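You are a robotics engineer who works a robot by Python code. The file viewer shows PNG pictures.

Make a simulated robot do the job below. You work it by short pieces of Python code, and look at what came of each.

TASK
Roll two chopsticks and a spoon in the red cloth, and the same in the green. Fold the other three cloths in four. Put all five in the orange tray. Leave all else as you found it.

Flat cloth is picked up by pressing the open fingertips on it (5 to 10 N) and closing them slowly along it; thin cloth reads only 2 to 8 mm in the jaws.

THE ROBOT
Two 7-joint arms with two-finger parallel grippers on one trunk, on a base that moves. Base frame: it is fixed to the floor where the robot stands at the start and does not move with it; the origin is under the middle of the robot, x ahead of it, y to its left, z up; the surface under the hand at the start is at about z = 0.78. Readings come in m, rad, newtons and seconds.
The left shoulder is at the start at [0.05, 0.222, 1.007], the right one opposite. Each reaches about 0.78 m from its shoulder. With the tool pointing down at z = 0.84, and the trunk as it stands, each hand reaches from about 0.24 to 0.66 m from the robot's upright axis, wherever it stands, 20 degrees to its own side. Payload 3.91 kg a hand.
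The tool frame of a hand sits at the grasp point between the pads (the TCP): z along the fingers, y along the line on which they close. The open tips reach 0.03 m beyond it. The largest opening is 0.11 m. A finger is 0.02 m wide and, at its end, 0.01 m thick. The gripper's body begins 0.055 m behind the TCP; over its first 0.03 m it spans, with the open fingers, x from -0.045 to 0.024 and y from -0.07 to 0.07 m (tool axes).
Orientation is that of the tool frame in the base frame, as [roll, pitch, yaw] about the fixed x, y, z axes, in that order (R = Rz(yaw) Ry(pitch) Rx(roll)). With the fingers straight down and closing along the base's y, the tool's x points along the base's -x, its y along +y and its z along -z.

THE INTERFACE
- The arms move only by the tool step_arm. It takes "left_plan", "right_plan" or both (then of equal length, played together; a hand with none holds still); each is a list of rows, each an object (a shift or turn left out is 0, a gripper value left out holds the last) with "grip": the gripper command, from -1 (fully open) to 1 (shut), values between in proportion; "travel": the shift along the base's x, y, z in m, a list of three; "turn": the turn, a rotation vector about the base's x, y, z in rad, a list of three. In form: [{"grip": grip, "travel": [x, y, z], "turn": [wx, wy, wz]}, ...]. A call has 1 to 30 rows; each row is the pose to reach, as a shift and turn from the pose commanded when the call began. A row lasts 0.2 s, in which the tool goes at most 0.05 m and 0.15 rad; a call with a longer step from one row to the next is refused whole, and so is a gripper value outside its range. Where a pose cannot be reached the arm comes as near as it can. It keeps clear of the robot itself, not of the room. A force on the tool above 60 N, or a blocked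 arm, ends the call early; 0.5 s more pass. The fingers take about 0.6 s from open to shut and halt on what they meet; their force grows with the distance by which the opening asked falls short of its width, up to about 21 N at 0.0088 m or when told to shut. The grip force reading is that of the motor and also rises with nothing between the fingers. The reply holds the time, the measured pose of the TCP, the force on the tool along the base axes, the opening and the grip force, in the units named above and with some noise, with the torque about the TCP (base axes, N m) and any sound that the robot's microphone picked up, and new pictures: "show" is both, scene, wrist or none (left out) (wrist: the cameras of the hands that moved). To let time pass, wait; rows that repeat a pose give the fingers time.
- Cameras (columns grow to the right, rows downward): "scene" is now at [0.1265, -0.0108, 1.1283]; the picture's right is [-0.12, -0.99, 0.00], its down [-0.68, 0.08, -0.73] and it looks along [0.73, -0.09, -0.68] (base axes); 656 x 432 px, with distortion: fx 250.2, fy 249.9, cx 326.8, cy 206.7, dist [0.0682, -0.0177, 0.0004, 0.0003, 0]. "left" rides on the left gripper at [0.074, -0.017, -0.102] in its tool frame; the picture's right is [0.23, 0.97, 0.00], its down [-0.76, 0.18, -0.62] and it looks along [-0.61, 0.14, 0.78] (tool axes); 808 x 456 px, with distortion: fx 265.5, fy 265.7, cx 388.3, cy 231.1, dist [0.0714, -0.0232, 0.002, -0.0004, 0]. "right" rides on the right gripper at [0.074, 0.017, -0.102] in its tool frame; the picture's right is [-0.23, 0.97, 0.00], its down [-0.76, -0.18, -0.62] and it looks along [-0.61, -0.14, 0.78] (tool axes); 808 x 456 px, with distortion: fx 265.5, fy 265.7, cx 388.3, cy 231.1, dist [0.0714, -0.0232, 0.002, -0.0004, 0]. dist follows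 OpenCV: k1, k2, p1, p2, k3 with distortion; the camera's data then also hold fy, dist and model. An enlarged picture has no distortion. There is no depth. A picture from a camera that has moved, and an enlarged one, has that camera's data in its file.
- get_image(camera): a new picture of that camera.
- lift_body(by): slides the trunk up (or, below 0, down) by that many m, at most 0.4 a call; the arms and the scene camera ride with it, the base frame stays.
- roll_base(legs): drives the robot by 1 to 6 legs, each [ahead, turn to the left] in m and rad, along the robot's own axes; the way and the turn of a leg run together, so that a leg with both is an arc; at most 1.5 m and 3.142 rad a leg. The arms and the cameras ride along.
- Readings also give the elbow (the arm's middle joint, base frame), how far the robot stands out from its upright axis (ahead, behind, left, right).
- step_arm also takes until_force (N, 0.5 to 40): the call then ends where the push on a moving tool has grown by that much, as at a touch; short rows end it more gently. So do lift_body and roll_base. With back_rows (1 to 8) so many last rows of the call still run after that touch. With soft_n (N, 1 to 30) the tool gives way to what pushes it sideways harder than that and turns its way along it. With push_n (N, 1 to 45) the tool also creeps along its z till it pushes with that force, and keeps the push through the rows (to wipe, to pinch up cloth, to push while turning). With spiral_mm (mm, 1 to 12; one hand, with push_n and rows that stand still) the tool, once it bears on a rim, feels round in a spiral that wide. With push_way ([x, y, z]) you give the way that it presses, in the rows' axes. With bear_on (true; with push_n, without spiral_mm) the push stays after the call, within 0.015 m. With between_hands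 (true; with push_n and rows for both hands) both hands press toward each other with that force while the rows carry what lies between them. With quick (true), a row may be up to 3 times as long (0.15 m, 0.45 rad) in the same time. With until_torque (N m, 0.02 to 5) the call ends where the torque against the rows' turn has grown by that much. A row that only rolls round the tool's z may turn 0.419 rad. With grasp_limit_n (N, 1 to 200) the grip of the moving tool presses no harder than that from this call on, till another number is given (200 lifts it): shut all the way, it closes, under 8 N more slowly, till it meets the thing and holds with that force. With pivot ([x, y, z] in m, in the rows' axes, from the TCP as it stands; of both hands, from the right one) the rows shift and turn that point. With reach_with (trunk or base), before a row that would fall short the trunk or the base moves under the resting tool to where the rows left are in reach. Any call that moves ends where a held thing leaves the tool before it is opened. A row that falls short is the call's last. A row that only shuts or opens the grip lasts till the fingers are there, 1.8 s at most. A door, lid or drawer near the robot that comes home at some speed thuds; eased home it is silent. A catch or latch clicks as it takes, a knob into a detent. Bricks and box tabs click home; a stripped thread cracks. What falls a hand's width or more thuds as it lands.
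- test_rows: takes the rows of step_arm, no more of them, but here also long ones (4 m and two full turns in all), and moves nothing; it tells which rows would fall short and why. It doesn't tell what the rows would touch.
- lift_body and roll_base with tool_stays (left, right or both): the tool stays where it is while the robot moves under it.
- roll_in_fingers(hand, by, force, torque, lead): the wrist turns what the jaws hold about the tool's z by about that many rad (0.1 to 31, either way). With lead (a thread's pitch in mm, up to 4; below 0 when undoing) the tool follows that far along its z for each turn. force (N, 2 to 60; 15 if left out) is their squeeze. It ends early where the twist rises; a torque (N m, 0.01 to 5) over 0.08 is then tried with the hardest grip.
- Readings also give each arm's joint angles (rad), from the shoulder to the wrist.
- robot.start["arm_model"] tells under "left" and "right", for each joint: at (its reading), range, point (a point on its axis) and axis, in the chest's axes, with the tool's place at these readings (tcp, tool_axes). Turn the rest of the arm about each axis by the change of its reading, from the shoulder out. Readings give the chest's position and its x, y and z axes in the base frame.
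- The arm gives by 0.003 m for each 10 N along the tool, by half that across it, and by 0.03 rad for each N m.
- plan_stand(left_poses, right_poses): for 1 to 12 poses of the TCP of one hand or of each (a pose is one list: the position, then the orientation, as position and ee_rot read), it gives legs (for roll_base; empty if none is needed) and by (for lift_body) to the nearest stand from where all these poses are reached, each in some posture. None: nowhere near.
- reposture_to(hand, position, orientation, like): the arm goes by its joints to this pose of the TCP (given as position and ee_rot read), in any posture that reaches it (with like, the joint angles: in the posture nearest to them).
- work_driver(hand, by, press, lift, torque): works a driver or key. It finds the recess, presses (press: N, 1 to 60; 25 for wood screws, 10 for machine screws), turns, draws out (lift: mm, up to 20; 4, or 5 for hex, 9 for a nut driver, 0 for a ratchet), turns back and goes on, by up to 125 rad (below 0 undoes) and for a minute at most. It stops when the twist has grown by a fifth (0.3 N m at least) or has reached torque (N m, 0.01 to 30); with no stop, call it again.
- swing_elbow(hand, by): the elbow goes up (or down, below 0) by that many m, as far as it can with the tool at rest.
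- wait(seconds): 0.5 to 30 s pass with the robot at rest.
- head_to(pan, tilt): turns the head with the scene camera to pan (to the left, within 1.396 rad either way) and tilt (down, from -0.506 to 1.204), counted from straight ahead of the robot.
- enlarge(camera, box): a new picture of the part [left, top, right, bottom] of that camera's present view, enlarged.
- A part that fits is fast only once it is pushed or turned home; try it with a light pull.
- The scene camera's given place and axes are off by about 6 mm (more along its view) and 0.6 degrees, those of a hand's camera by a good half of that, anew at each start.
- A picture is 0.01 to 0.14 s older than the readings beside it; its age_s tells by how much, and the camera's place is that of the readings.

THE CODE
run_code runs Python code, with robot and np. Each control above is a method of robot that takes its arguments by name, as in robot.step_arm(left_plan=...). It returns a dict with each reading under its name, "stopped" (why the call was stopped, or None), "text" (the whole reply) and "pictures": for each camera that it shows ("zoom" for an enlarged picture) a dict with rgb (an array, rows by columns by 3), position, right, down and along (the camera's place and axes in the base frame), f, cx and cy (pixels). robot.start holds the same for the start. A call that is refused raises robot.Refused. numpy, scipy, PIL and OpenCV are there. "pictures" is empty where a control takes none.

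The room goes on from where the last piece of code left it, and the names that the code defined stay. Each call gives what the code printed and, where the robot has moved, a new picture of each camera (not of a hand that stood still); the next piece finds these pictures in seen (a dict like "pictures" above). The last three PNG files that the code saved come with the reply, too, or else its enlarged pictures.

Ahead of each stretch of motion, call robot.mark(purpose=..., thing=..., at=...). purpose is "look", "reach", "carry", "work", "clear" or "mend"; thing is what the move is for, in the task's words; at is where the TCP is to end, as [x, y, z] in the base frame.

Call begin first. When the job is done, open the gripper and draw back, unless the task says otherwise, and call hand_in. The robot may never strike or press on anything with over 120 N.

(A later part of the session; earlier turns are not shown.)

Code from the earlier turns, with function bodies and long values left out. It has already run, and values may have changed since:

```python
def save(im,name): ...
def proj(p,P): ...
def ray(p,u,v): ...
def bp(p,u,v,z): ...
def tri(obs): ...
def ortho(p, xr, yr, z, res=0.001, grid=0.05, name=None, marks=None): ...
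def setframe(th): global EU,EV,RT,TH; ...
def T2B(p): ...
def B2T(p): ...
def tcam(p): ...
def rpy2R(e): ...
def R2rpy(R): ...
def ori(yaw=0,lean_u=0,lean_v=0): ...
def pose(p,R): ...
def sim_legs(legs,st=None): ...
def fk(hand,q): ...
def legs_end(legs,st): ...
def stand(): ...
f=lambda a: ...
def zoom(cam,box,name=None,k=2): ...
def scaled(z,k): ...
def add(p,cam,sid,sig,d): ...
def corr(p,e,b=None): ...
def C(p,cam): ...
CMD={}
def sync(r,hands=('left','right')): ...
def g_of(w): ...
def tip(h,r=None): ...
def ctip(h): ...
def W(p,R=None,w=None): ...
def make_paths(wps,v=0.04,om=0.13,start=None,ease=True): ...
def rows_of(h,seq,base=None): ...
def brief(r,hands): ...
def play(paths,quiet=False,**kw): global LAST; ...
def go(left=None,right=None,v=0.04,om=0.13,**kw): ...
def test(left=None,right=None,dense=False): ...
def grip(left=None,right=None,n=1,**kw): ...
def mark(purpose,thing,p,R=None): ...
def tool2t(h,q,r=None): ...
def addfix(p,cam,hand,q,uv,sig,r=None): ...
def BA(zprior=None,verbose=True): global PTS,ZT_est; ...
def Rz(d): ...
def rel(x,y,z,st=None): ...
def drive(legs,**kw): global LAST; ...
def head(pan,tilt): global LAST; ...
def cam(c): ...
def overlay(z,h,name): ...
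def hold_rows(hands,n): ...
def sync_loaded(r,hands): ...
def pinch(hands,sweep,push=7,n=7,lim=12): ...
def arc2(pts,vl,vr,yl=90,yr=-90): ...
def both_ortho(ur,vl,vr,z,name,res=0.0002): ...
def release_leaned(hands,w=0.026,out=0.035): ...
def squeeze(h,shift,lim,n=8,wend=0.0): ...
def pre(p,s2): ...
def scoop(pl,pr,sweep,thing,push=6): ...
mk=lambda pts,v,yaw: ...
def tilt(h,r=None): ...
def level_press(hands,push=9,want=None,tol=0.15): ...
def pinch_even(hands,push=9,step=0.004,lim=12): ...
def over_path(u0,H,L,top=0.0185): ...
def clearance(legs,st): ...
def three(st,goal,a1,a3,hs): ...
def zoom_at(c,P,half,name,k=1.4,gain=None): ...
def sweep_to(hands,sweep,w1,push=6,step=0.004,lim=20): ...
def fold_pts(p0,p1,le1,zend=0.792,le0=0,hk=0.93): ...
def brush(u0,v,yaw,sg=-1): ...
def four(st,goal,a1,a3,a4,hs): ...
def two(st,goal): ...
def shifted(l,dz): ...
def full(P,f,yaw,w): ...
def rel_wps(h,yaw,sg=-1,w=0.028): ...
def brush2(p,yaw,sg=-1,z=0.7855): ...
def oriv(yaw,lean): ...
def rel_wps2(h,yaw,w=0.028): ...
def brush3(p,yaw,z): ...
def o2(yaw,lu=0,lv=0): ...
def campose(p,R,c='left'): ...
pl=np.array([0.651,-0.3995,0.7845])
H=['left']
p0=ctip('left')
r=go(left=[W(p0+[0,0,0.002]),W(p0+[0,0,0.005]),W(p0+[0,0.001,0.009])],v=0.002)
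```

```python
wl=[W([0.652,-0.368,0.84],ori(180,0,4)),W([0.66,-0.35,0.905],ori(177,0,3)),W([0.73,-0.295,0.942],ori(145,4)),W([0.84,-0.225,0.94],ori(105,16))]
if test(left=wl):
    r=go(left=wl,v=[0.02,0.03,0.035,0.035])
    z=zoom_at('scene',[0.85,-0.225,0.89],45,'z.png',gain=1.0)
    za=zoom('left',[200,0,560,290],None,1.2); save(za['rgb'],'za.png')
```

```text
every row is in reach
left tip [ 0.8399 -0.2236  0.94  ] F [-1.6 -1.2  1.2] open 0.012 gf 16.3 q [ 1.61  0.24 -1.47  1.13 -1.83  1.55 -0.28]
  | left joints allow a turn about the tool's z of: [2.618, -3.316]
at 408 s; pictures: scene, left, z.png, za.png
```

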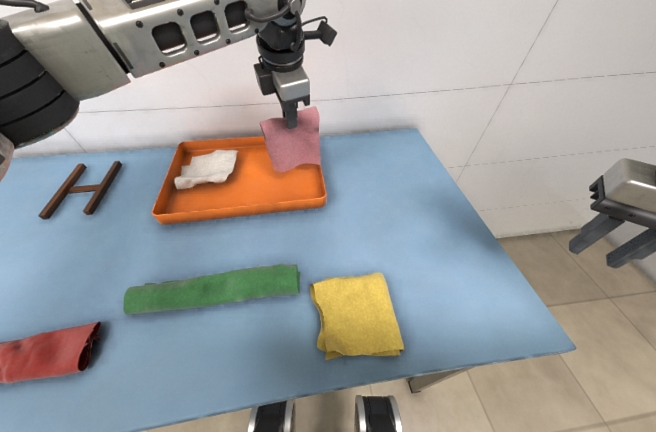

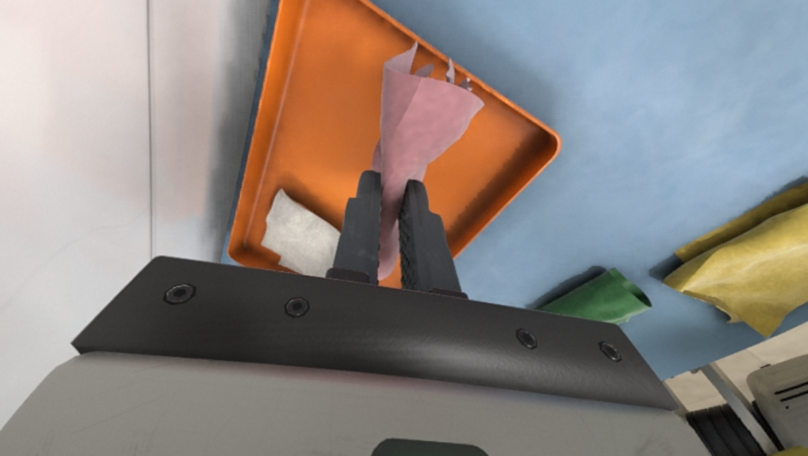

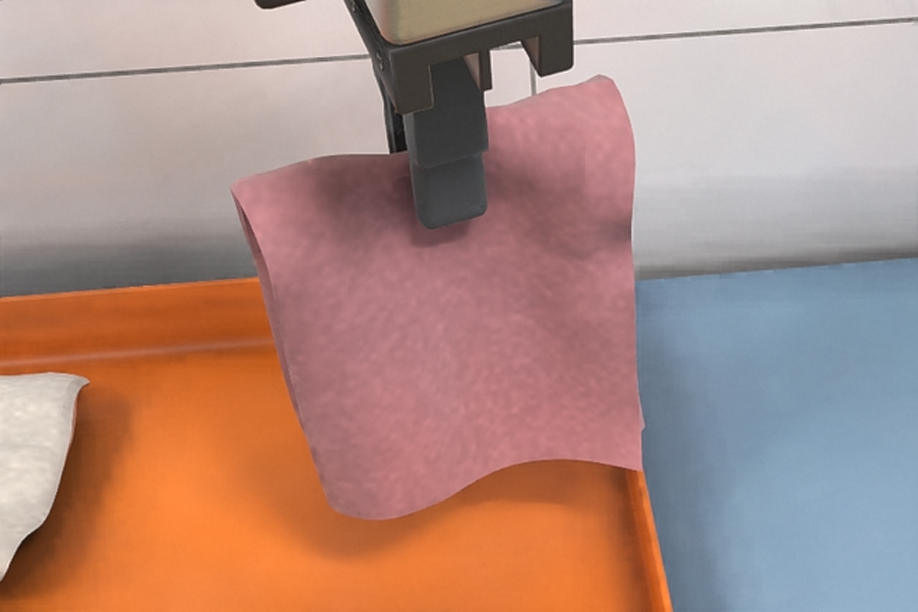

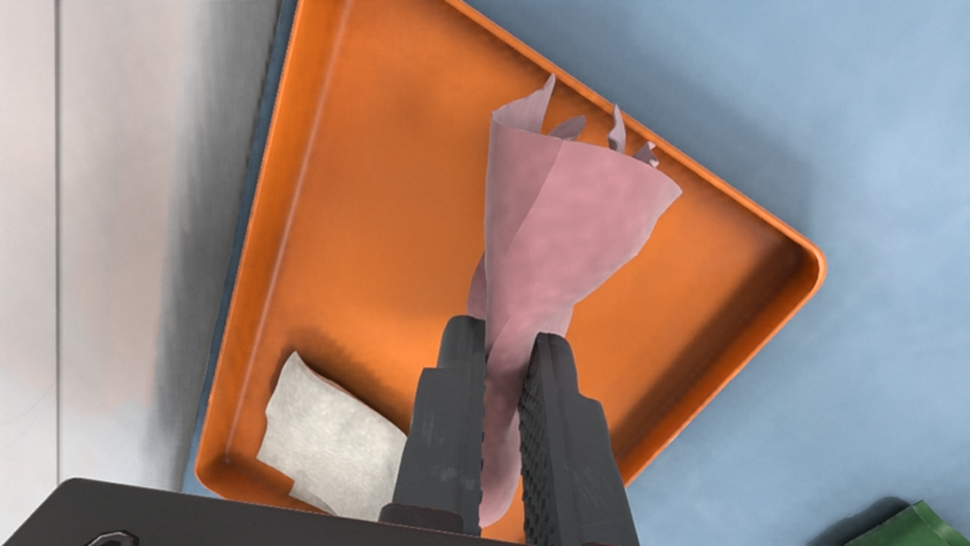

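```python
vv=-0.203
wl=[W([0.915,vv,0.918],ori(91,27)),W([0.924,vv,0.884],ori(90,30)),W([0.908,vv,0.850],ori(90,31)),W([0.884,vv,0.817],ori(90,33)),W([0.868,vv,0.799],ori(90,33))]
if test(left=wl):
    r=go(left=wl,v=[0.035,0.025,0.02,0.02,0.014])
    z=zoom_at('scene',[0.92,vv,0.80],40,'z.png',gain=1.0)
    za=zoom('left',[130,0,530,290],None,1.2); save(za['rgb'],'za.png')
```

```text
every row is in reach
left tip [ 0.8674 -0.2017  0.7988] F [0.4 0.1 1.6] open 0.012 gf 15.5 q [ 1.38  0.34 -1.69  1.3  -2.27  1.15 -0.26]
  | left joints allow a turn about the tool's z of: [2.967, -3.665]
at 411 s; pictures: scene, left, z.png, za.png
```

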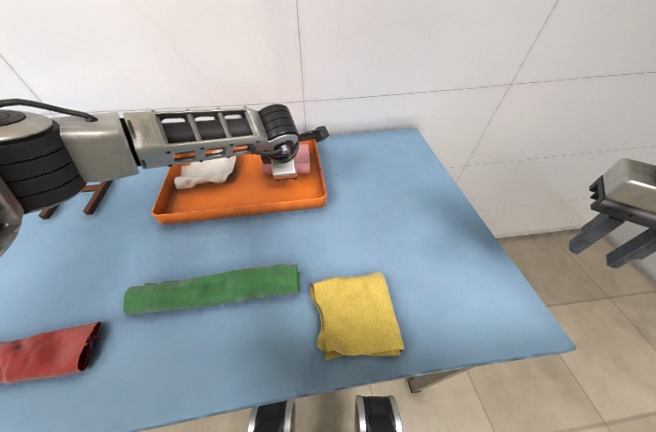

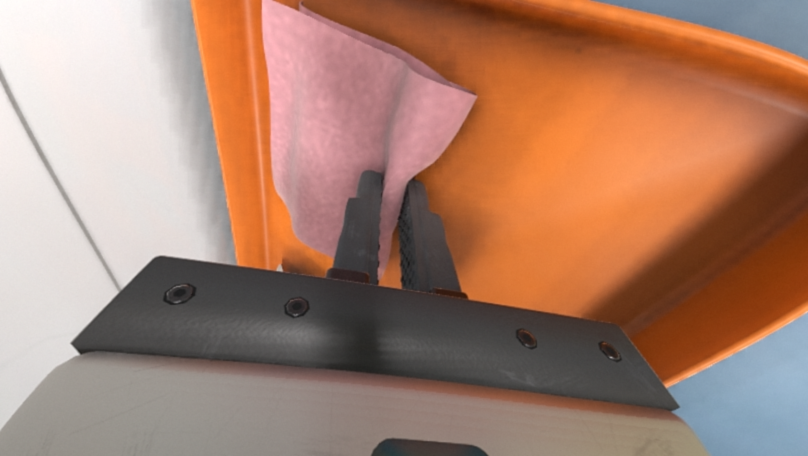

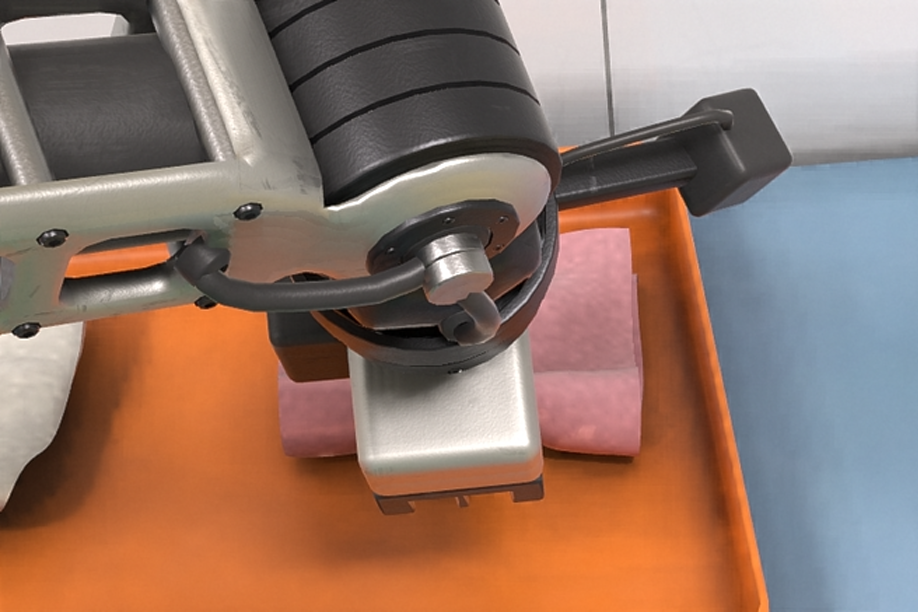

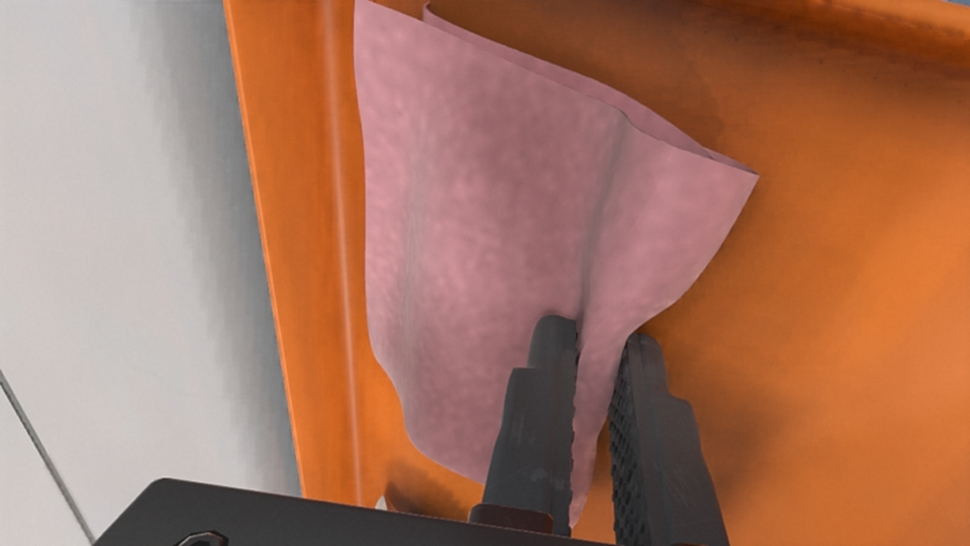

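```python
za=zoom('left',[250,0,390,80],None,1.2); save(255*(za['rgb']/255.)**0.8,'za.png')
z=zoom('scene',[295,138,325,180],None,1.4); save(z['rgb'],'z.png')
im=ortho(cam('left'),(0.81,1.01),(-0.29,-0.11),0.788,0.0003,0.02,'o2.png')
```

```text
at 411 s; pictures: za.png, z.png, o2.png
```

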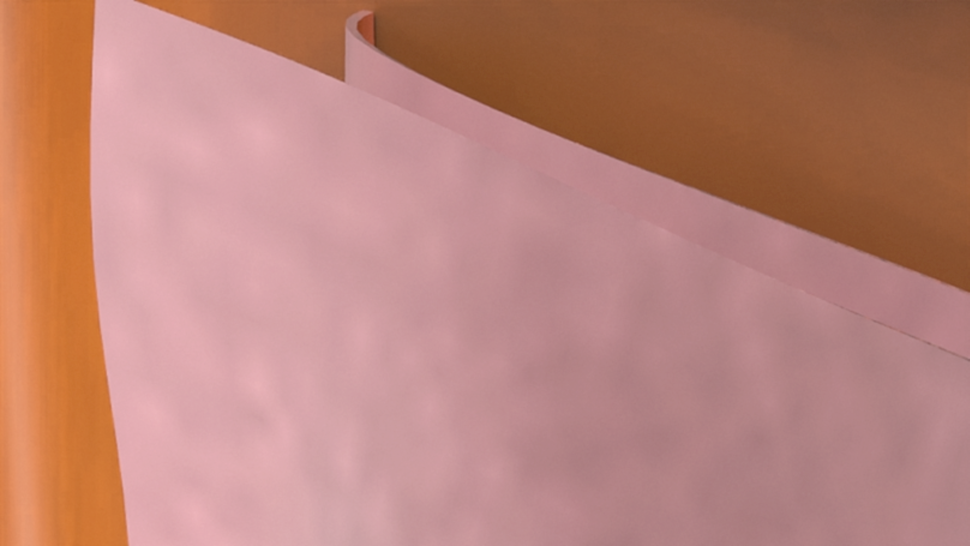

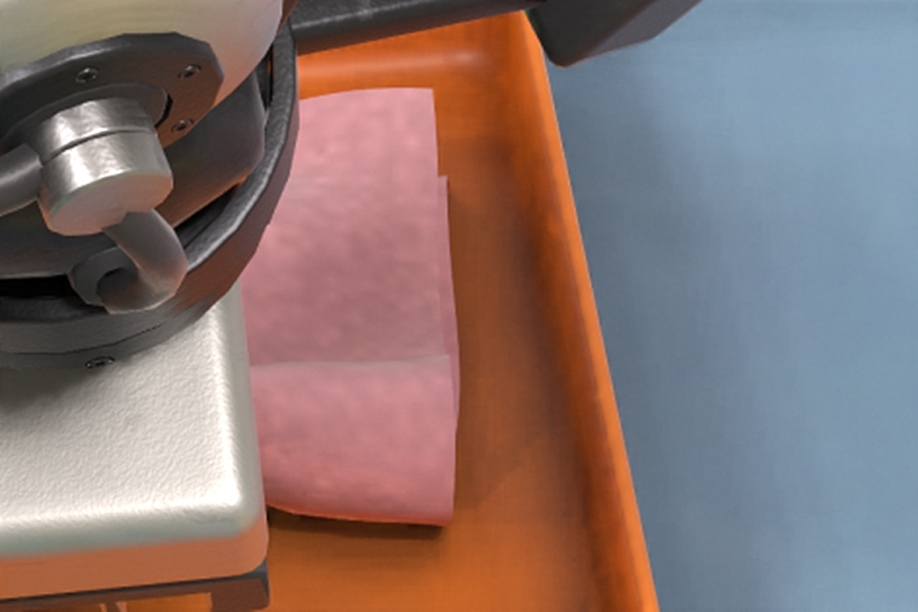

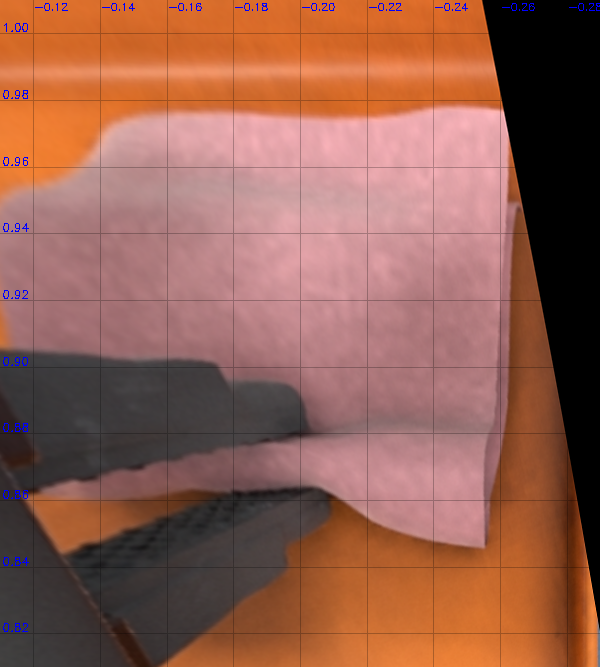

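```python
mark('mend','pink cloth',[0.828,vv,0.796],ori(90,33))
r=go(left=[W([0.828,vv,0.796],ori(90,33))],v=0.012)
za=zoom('left',[200,0,500,200],None,1.2); save(255*(za['rgb']/255.)**0.9,'za.png')
im=ortho(cam('left'),(0.78,1.01),(-0.29,-0.11),0.788,0.0003,0.02,'o2.png')
```

```text
left tip [ 0.8275 -0.2023  0.7957] F [ 1.1  0.1 -0.7] open 0.012 gf 16.0 q [ 1.37  0.4  -1.7   1.49 -2.33  1.22 -0.13]
  | left joints allow a turn about the tool's z of: [3.142, -3.491]
at 412 s; pictures: scene, left, za.png, o2.png
```

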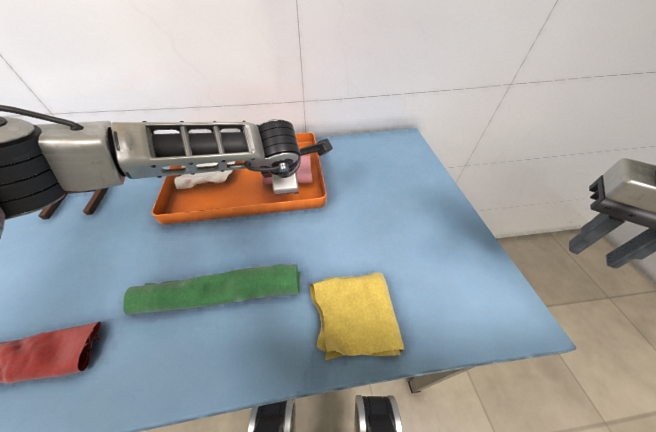

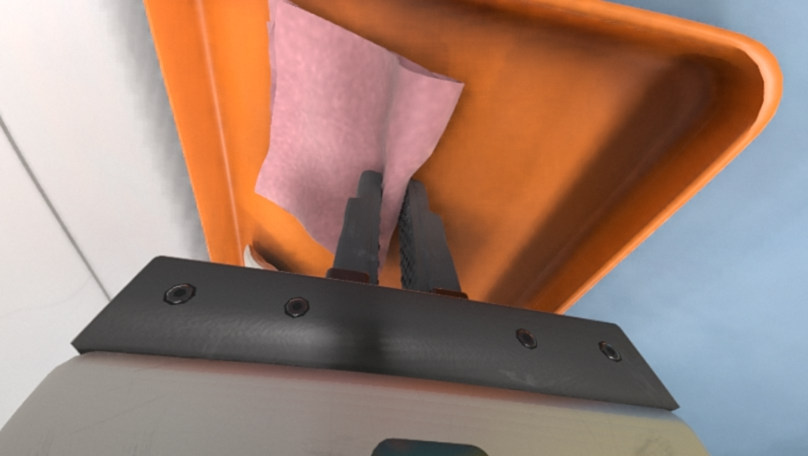

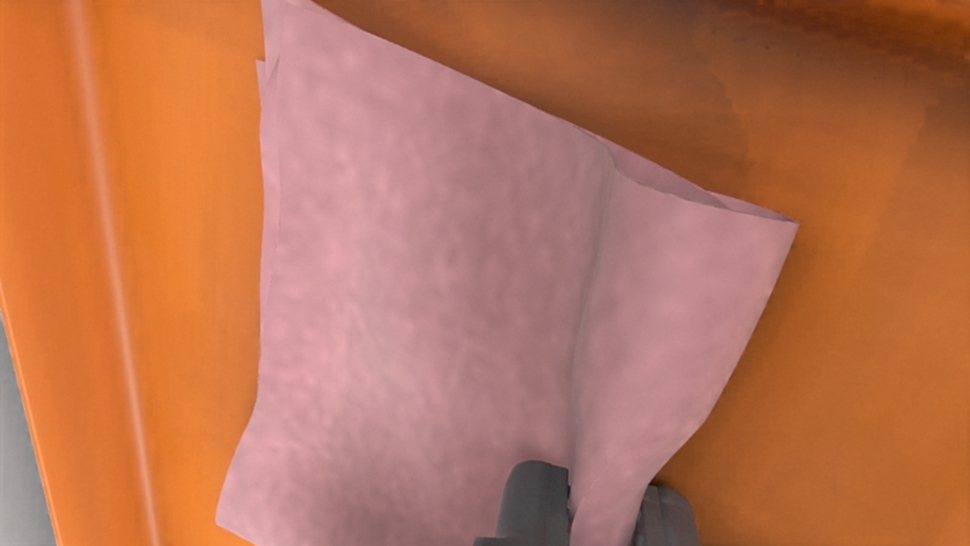

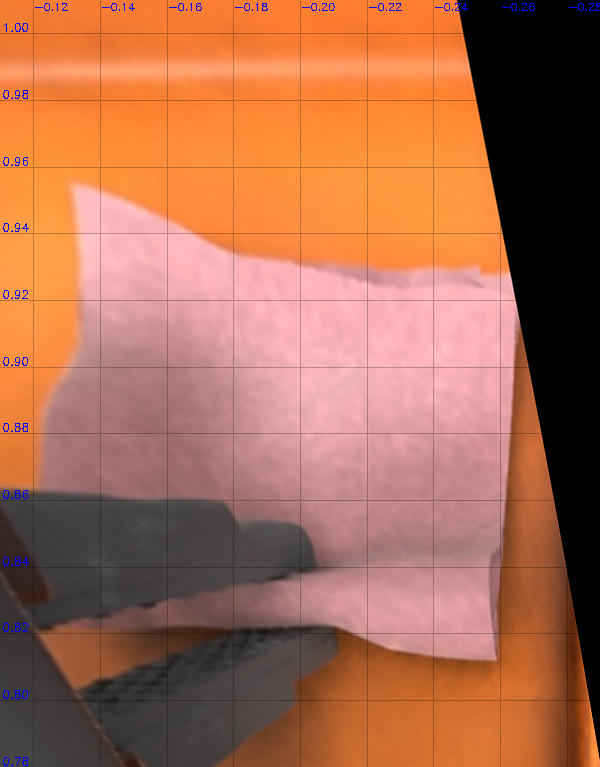

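```python
a0=cam('left')
r=go(left=[W([0.803,vv-0.004,0.796],ori(90,33))],v=0.012)
a1=cam('left')
za=zoom('left',[200,60,460,280],None,1.2); save(255*(za['rgb']/255.)**0.9,'za.png')
im=ortho(a1,(0.76,0.99),(-0.29,-0.09),0.788,0.0003,0.02,'o2.png')
```

```text
left tip [ 0.8028 -0.2061  0.7963] F [ 0.1 -0.2  0.7] open 0.012 gf 15.6 q [ 1.37  0.41 -1.71  1.59 -2.36  1.28 -0.06]
  | left joints allow a turn about the tool's z of: [3.316, -3.491]
at 414 s; pictures: scene, left, za.png, o2.png
```

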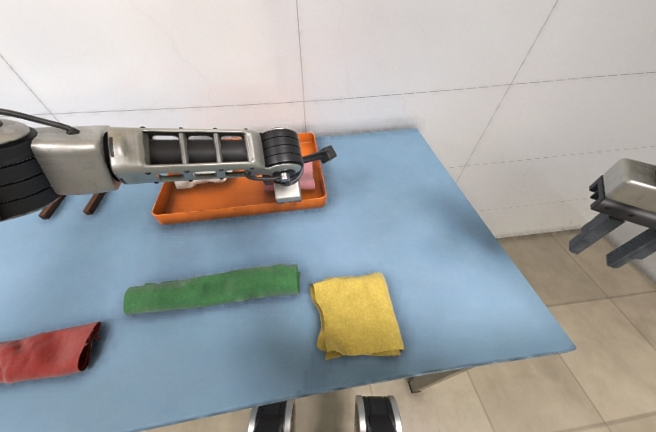

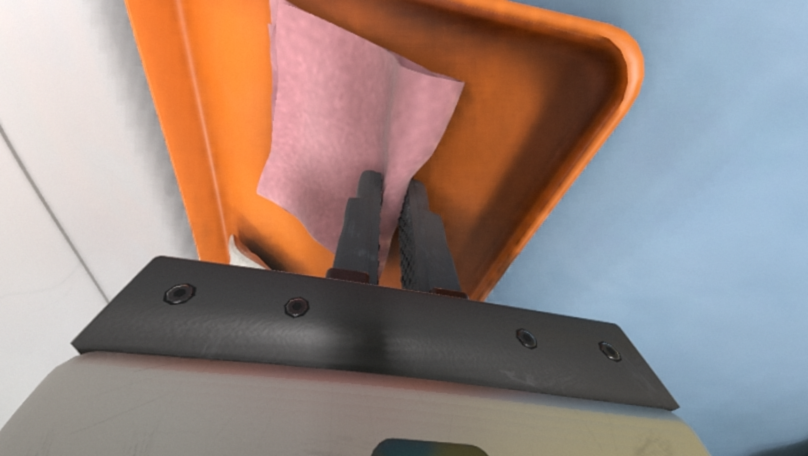

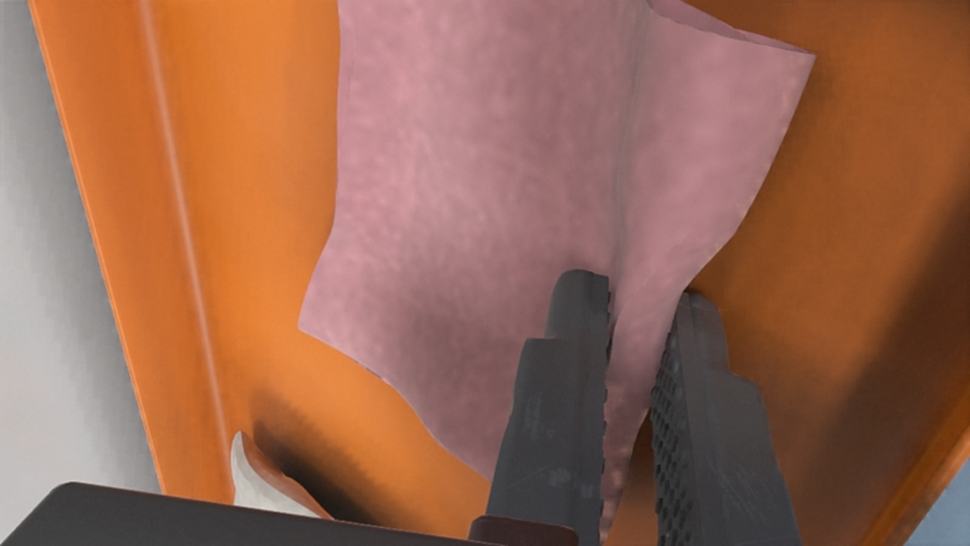

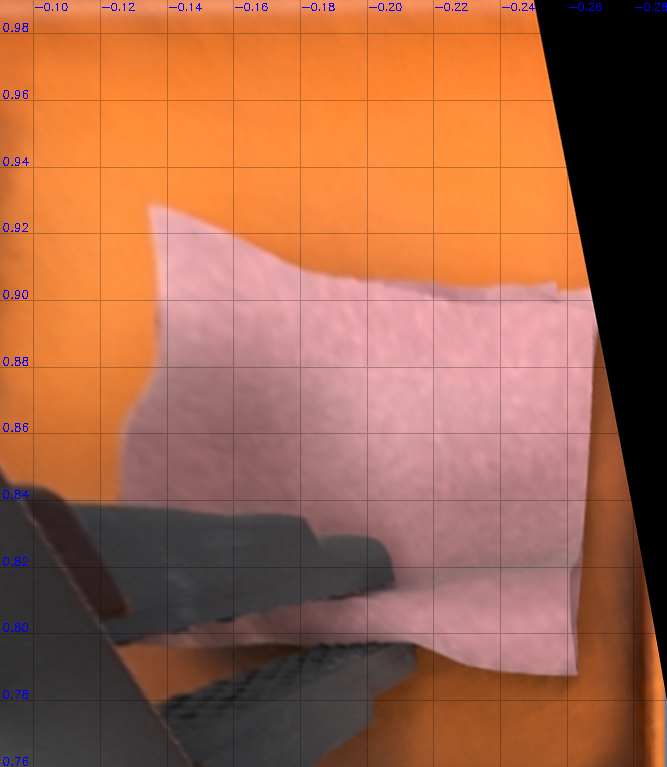

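```python
mark('carry','pink cloth',[0.870,vv-0.004,0.795],ori(90,33))
r=go(left=[W([0.870,vv-0.005,0.7955],ori(90,33))],v=0.014)
a1=cam('left')
za=zoom('left',[200,0,500,260],None,1.2); save(255*(za['rgb']/255.)**0.9,'za.png')
im=ortho(a1,(0.81,1.01),(-0.29,-0.09),0.788,0.0003,0.02,'o2.png')
```

```text
left tip [ 0.8694 -0.2078  0.7953] F [-2.3 -0.6  0.9] open 0.012 gf 16.0 q [ 1.37  0.32 -1.68  1.26 -2.27  1.14 -0.26]
  | left joints allow a turn about the tool's z of: [2.967, -3.665]
at 415 s; pictures: scene, left, za.png, o2.png
```

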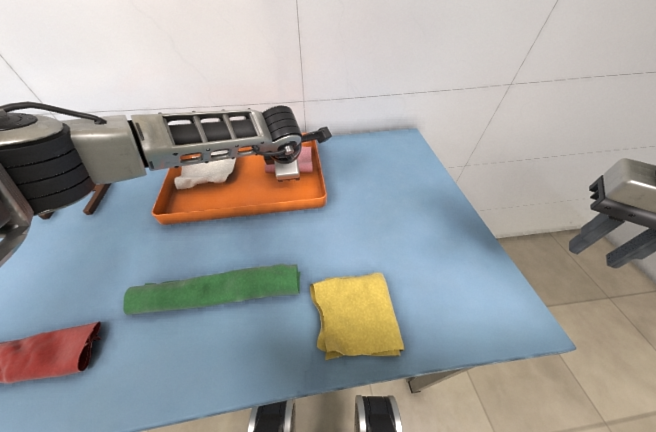

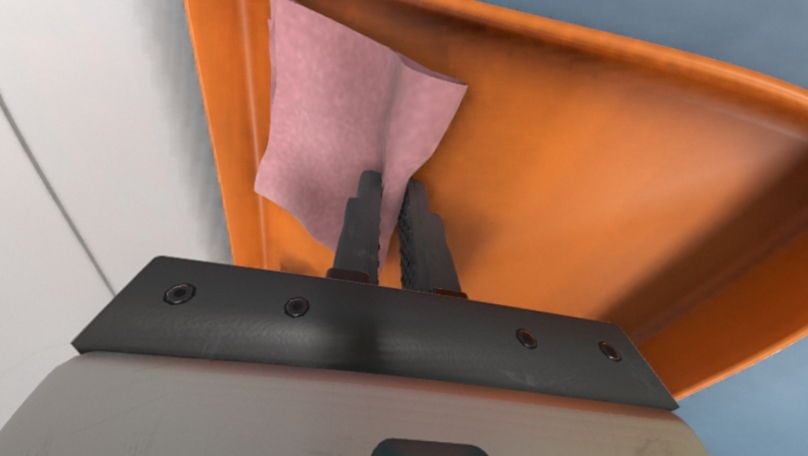

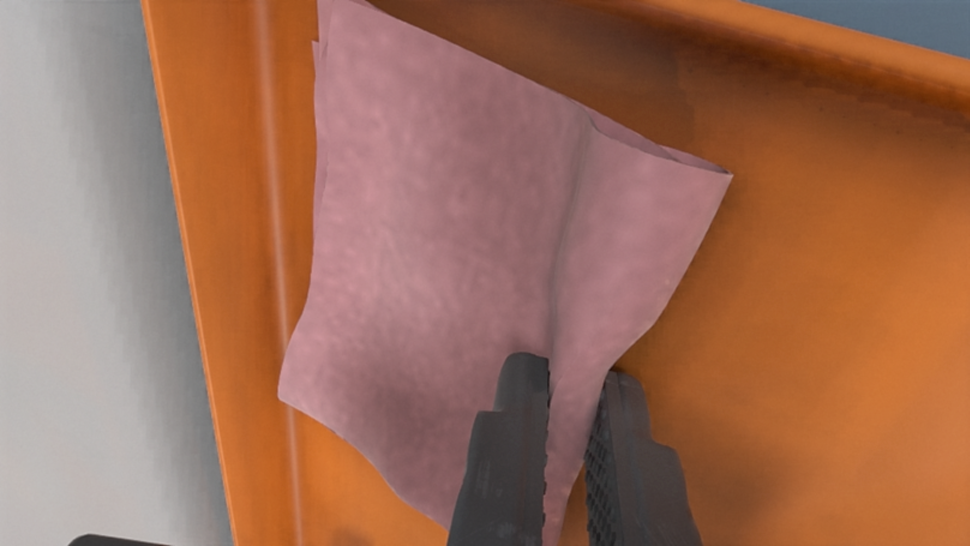

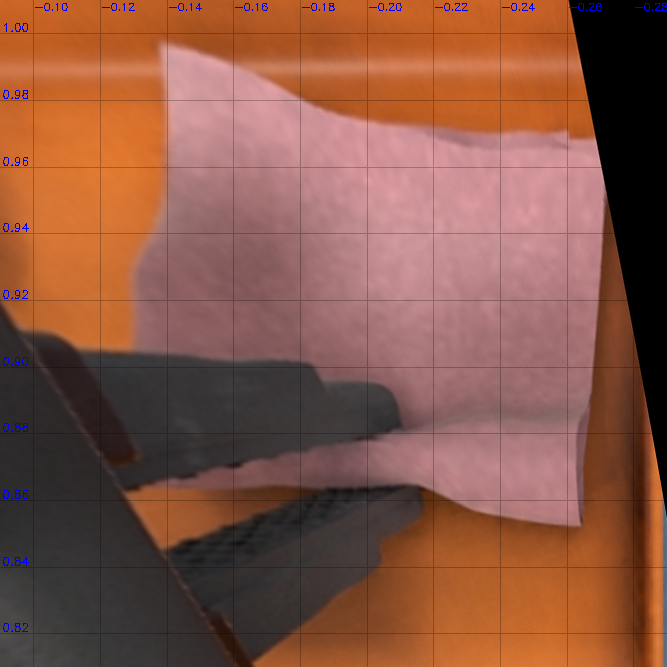

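```python
R=RT.T@CMD['left'][1]; y=R[:,1]*np.sign(R[2,1]); p=ctip('left'); w=0.03
p1=p+y*(w-0.012)/2*0.8
wp=[W(p1,None,w),W(p1+[-0.028,0,0.016],ori(90,30)),W([0.81,-0.17,0.865],ori(90,18),0.04),W([0.81,-0.02,0.87],ori(90,8),0.048)]
mark('clear','pink cloth',wp[-1][0],wp[-1][1])
r=go(left=wp,v=[0.01,0.018,0.035,0.04])
z=zoom_at('scene',[0.91,-0.19,0.80],32,'z.png',gain=1.0)
za=zoom_at('left',[0.90,0.0,0.79],110,'za.png',gain=1.3)
```

```text
left tip [ 0.8097 -0.0195  0.8704] F [-0.3 -0.9  1.6] open 0.0484 gf 0.0 q [ 1.49  0.82 -1.5   1.48 -1.73  1.47 -0.76]
  | left joints allow a turn about the tool's z of: [2.269, -3.84]
at 418 s; pictures: scene, left, z.png, za.png
```

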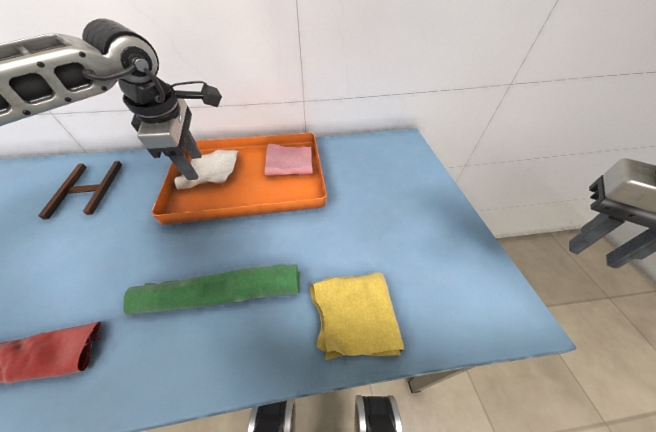

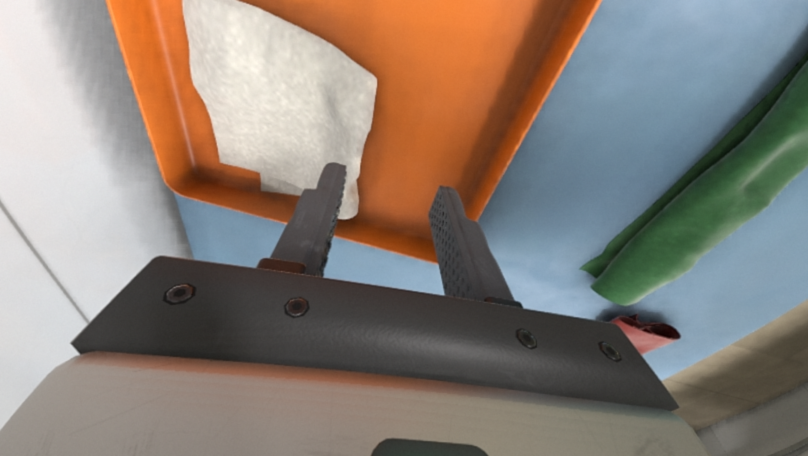

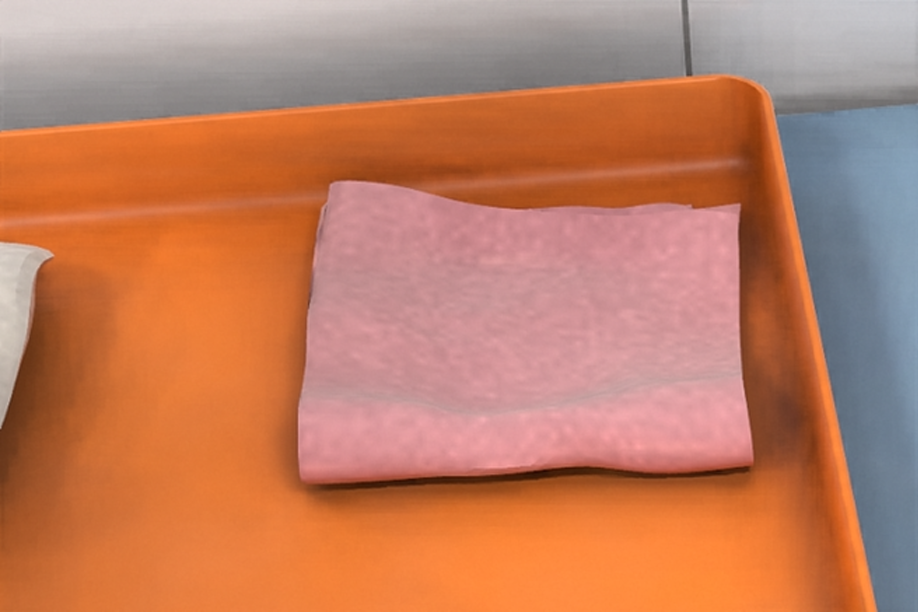

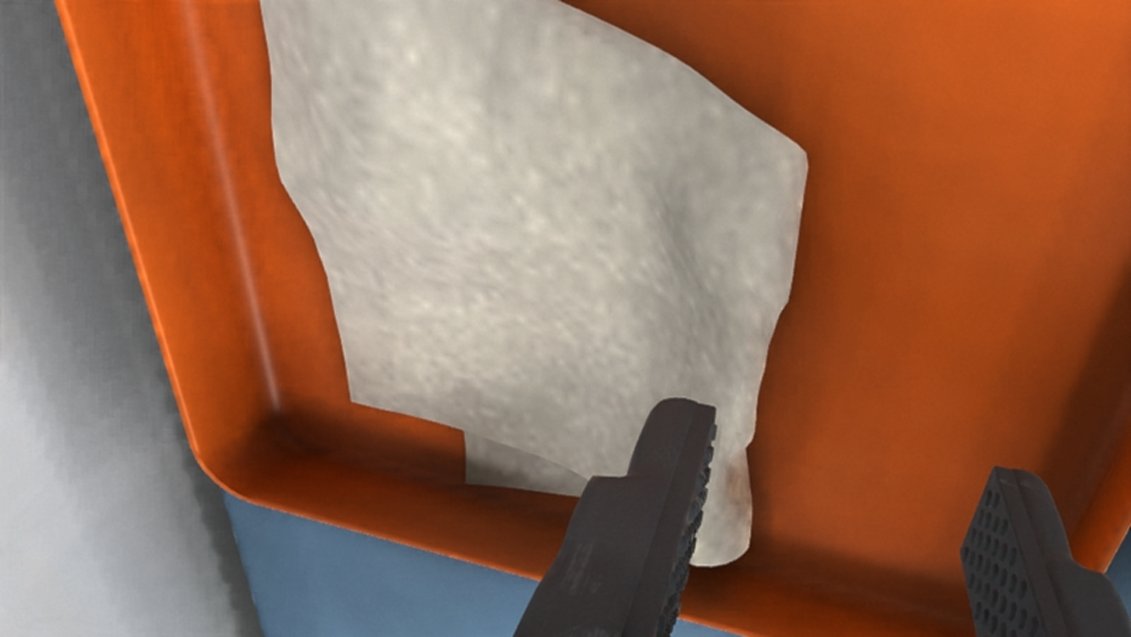

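```python
a1=cam('left'); im=ortho(a1,(0.80,1.0),(-0.10,0.10),0.795,0.0003,0.01,'o2.png')
seq=[W([0.86,0.0,0.82],ori(90,2.5)),W([0.86,0.0,0.785]),W([0.87,-0.01,0.90],ori(90,10)),W([0.86,-0.03,0.93],ori(135,10)),W([0.86,-0.03,0.93],ori(180,10)),W([0.86,-0.03,0.93],ori(225,15)),W([0.90,-0.02,0.92],ori(270,25)),W([0.92,-0.02,0.885],ori(270,30)),W([0.87,-0.01,0.80],ori(270,33)),W([0.82,-0.01,0.797],ori(270,33))]
test(left=seq)
seq2=seq[:3]+[W([0.86,-0.03,0.93],ori(45,15)),W([0.87,-0.03,0.93],ori(0,25)),W([0.88,-0.03,0.93],ori(-45,30)),W([0.90,-0.02,0.92],ori(-90,33)),W([0.92,-0.02,0.885],ori(-90,33)),W([0.87,-0.01,0.80],ori(-90,33)),W([0.82,-0.01,0.797],ori(-90,33))]
test(left=seq2)
```

```text
left hand would fall short: row 7, 8, 9, 10 (row 7: joint 7 at its end (1 is at the shoulder); short by 0.006 m and 0.838 rad; another posture of the arm reaches the last pose; with reach_with the robot looks for a place from which the rows are in reach)
left hand would fall short: row 7, 8, 9, 10 (row 7: joint 3, 7 at its end (1 is at the shoulder); short by 0.02 m and 0.681 rad; another posture of the arm reaches the last pose; with reach_with the robot looks for a place from which the rows are in reach)
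at 418 s; pictures: scene, o2.png
```

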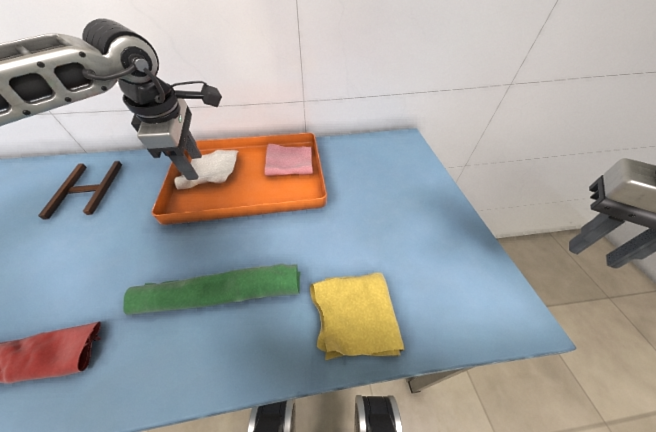

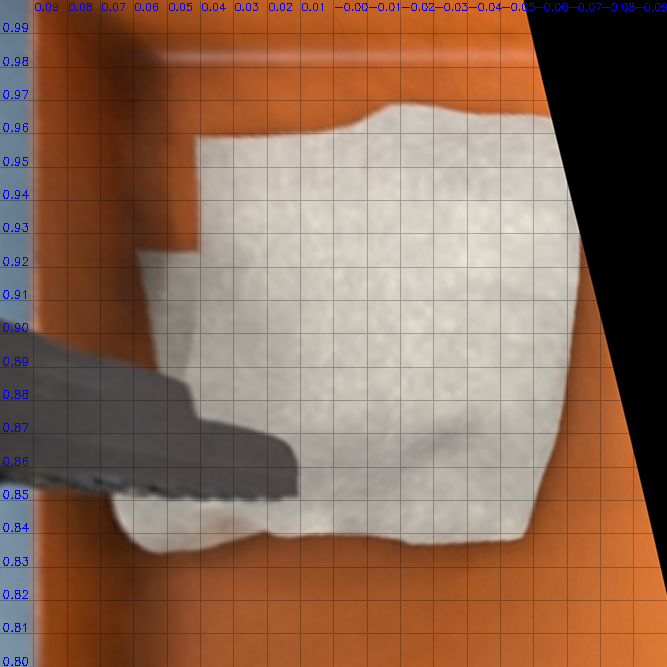

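```python
pl=np.array([0.858,0.004,0.7885])
mark('mend','white cloth',pl+[0.02,0,-0.003],ori(90,2.5))
r=go(left=[W([0.852,0.002,0.83],ori(90,3)),W(pl+[0,0,0.014],ori(90,2.5)),W(pl)],v=[0.03,0.018,0.009],quiet=True)
H=['left']
r=play(hold_rows(H,4),push_n=5); sync_loaded(r,H); print(tilt('left'))
r=sweep_to(H,[1,0,0],0.02,push=5)
za=zoom_at('left',[0.88,0.0,0.79],120,'za.png',gain=1.3)
z=zoom_at('scene',[0.90,0.0,0.79],32,'z.png',gain=1.0)
```

```text
left tip [0.858  0.0044 0.7867] F [-0.3  0.1  3. ] open 0.0484 gf 0.1 q [ 1.36  0.62 -1.52  0.97 -1.7   1.37 -1.06]
  | left joints allow a turn about the tool's z of: [1.92, -4.014]
[2.9  0.01]
left tip [0.8722 0.0039 0.7862] F [-1.4 -0.   4.5] open 0.0196 gf 0.6 q [ 1.36  0.56 -1.52  0.84 -1.68  1.37 -1.13]
  | left joints allow a turn about the tool's z of: [1.745, -4.189]
at 422 s; pictures: scene, left, za.png, z.png
```

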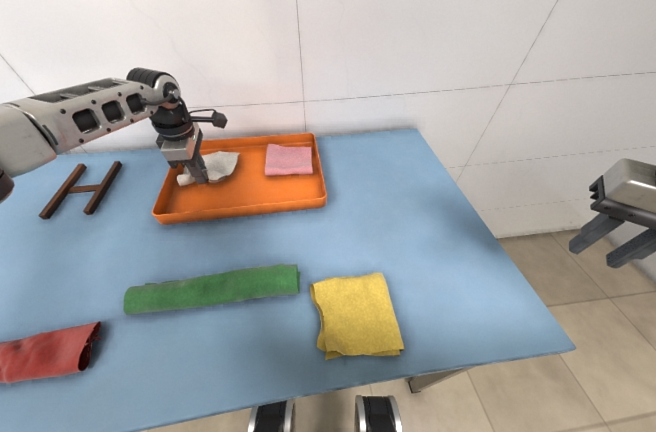

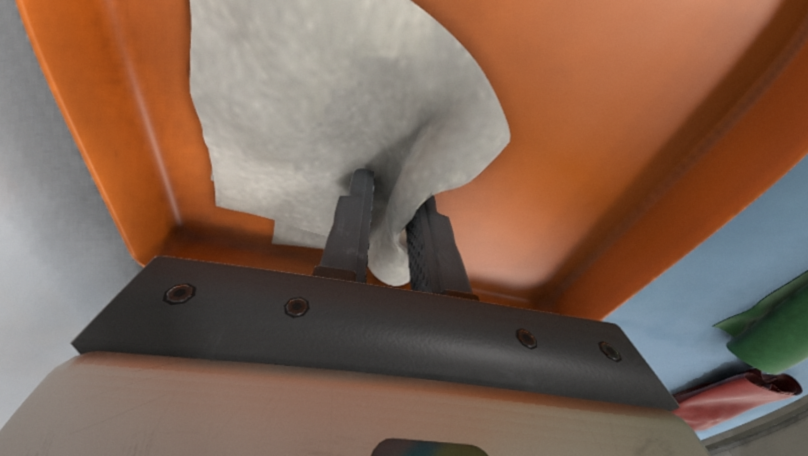

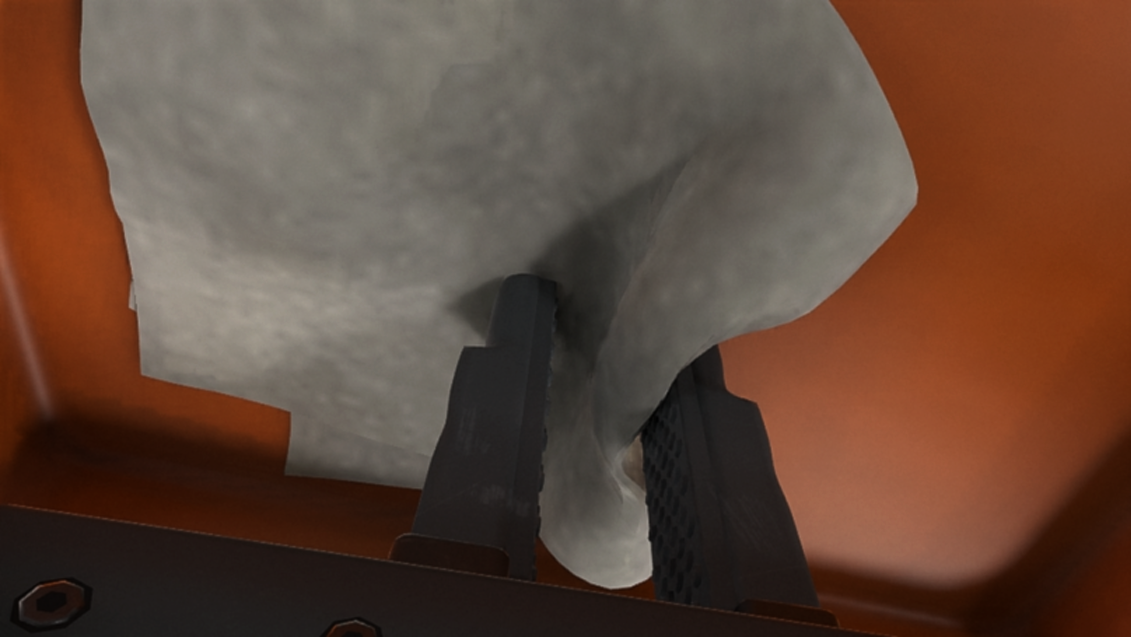

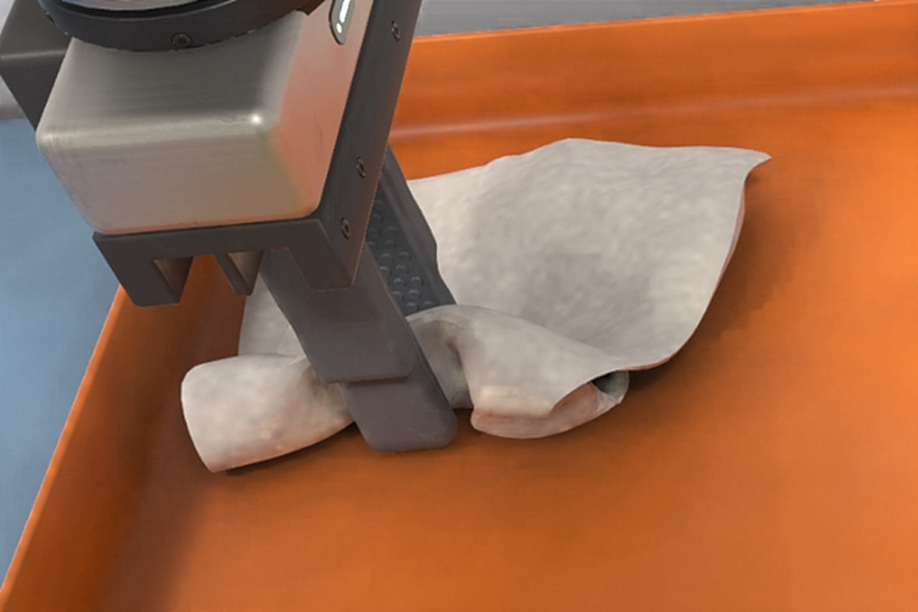

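```python
r=sweep_to(H,[1,0,0],0.0,push=4,lim=18)
p0=ctip('left')
r=go(left=[W(p0+[0,0,0.004]),W(p0+[0.001,0,0.010]),W([0.885,-0.012,0.85],ori(90,6)),W([0.885,-0.03,0.915],ori(90,6))],v=[0.003,0.004,0.02,0.025])
z=zoom_at('scene',[0.885,-0.03,0.87],42,'z.png',gain=1.2)
za=zoom('left',[250,0,550,260],None,1.2); save(255*(za['rgb']/255.)**1.3,'za.png')
```

```text
left tip [0.8803 0.0045 0.7866] F [-1.5 -0.6  3.3] open 0.0028 gf 20.9 q [ 1.37  0.51 -1.52  0.74 -1.68  1.38 -1.18]
  | left joints allow a turn about the tool's z of: [1.745, -4.189]
left tip [ 0.8851 -0.0302  0.9158] F [ 0.3 -0.3 -2. ] open 0.0028 gf 20.9 q [ 1.58  0.52 -1.48  0.9  -1.67  1.57 -1.05]
  | left joints allow a turn about the tool's z of: [1.92, -4.014]
at 427 s; pictures: scene, left, z.png, za.png
```

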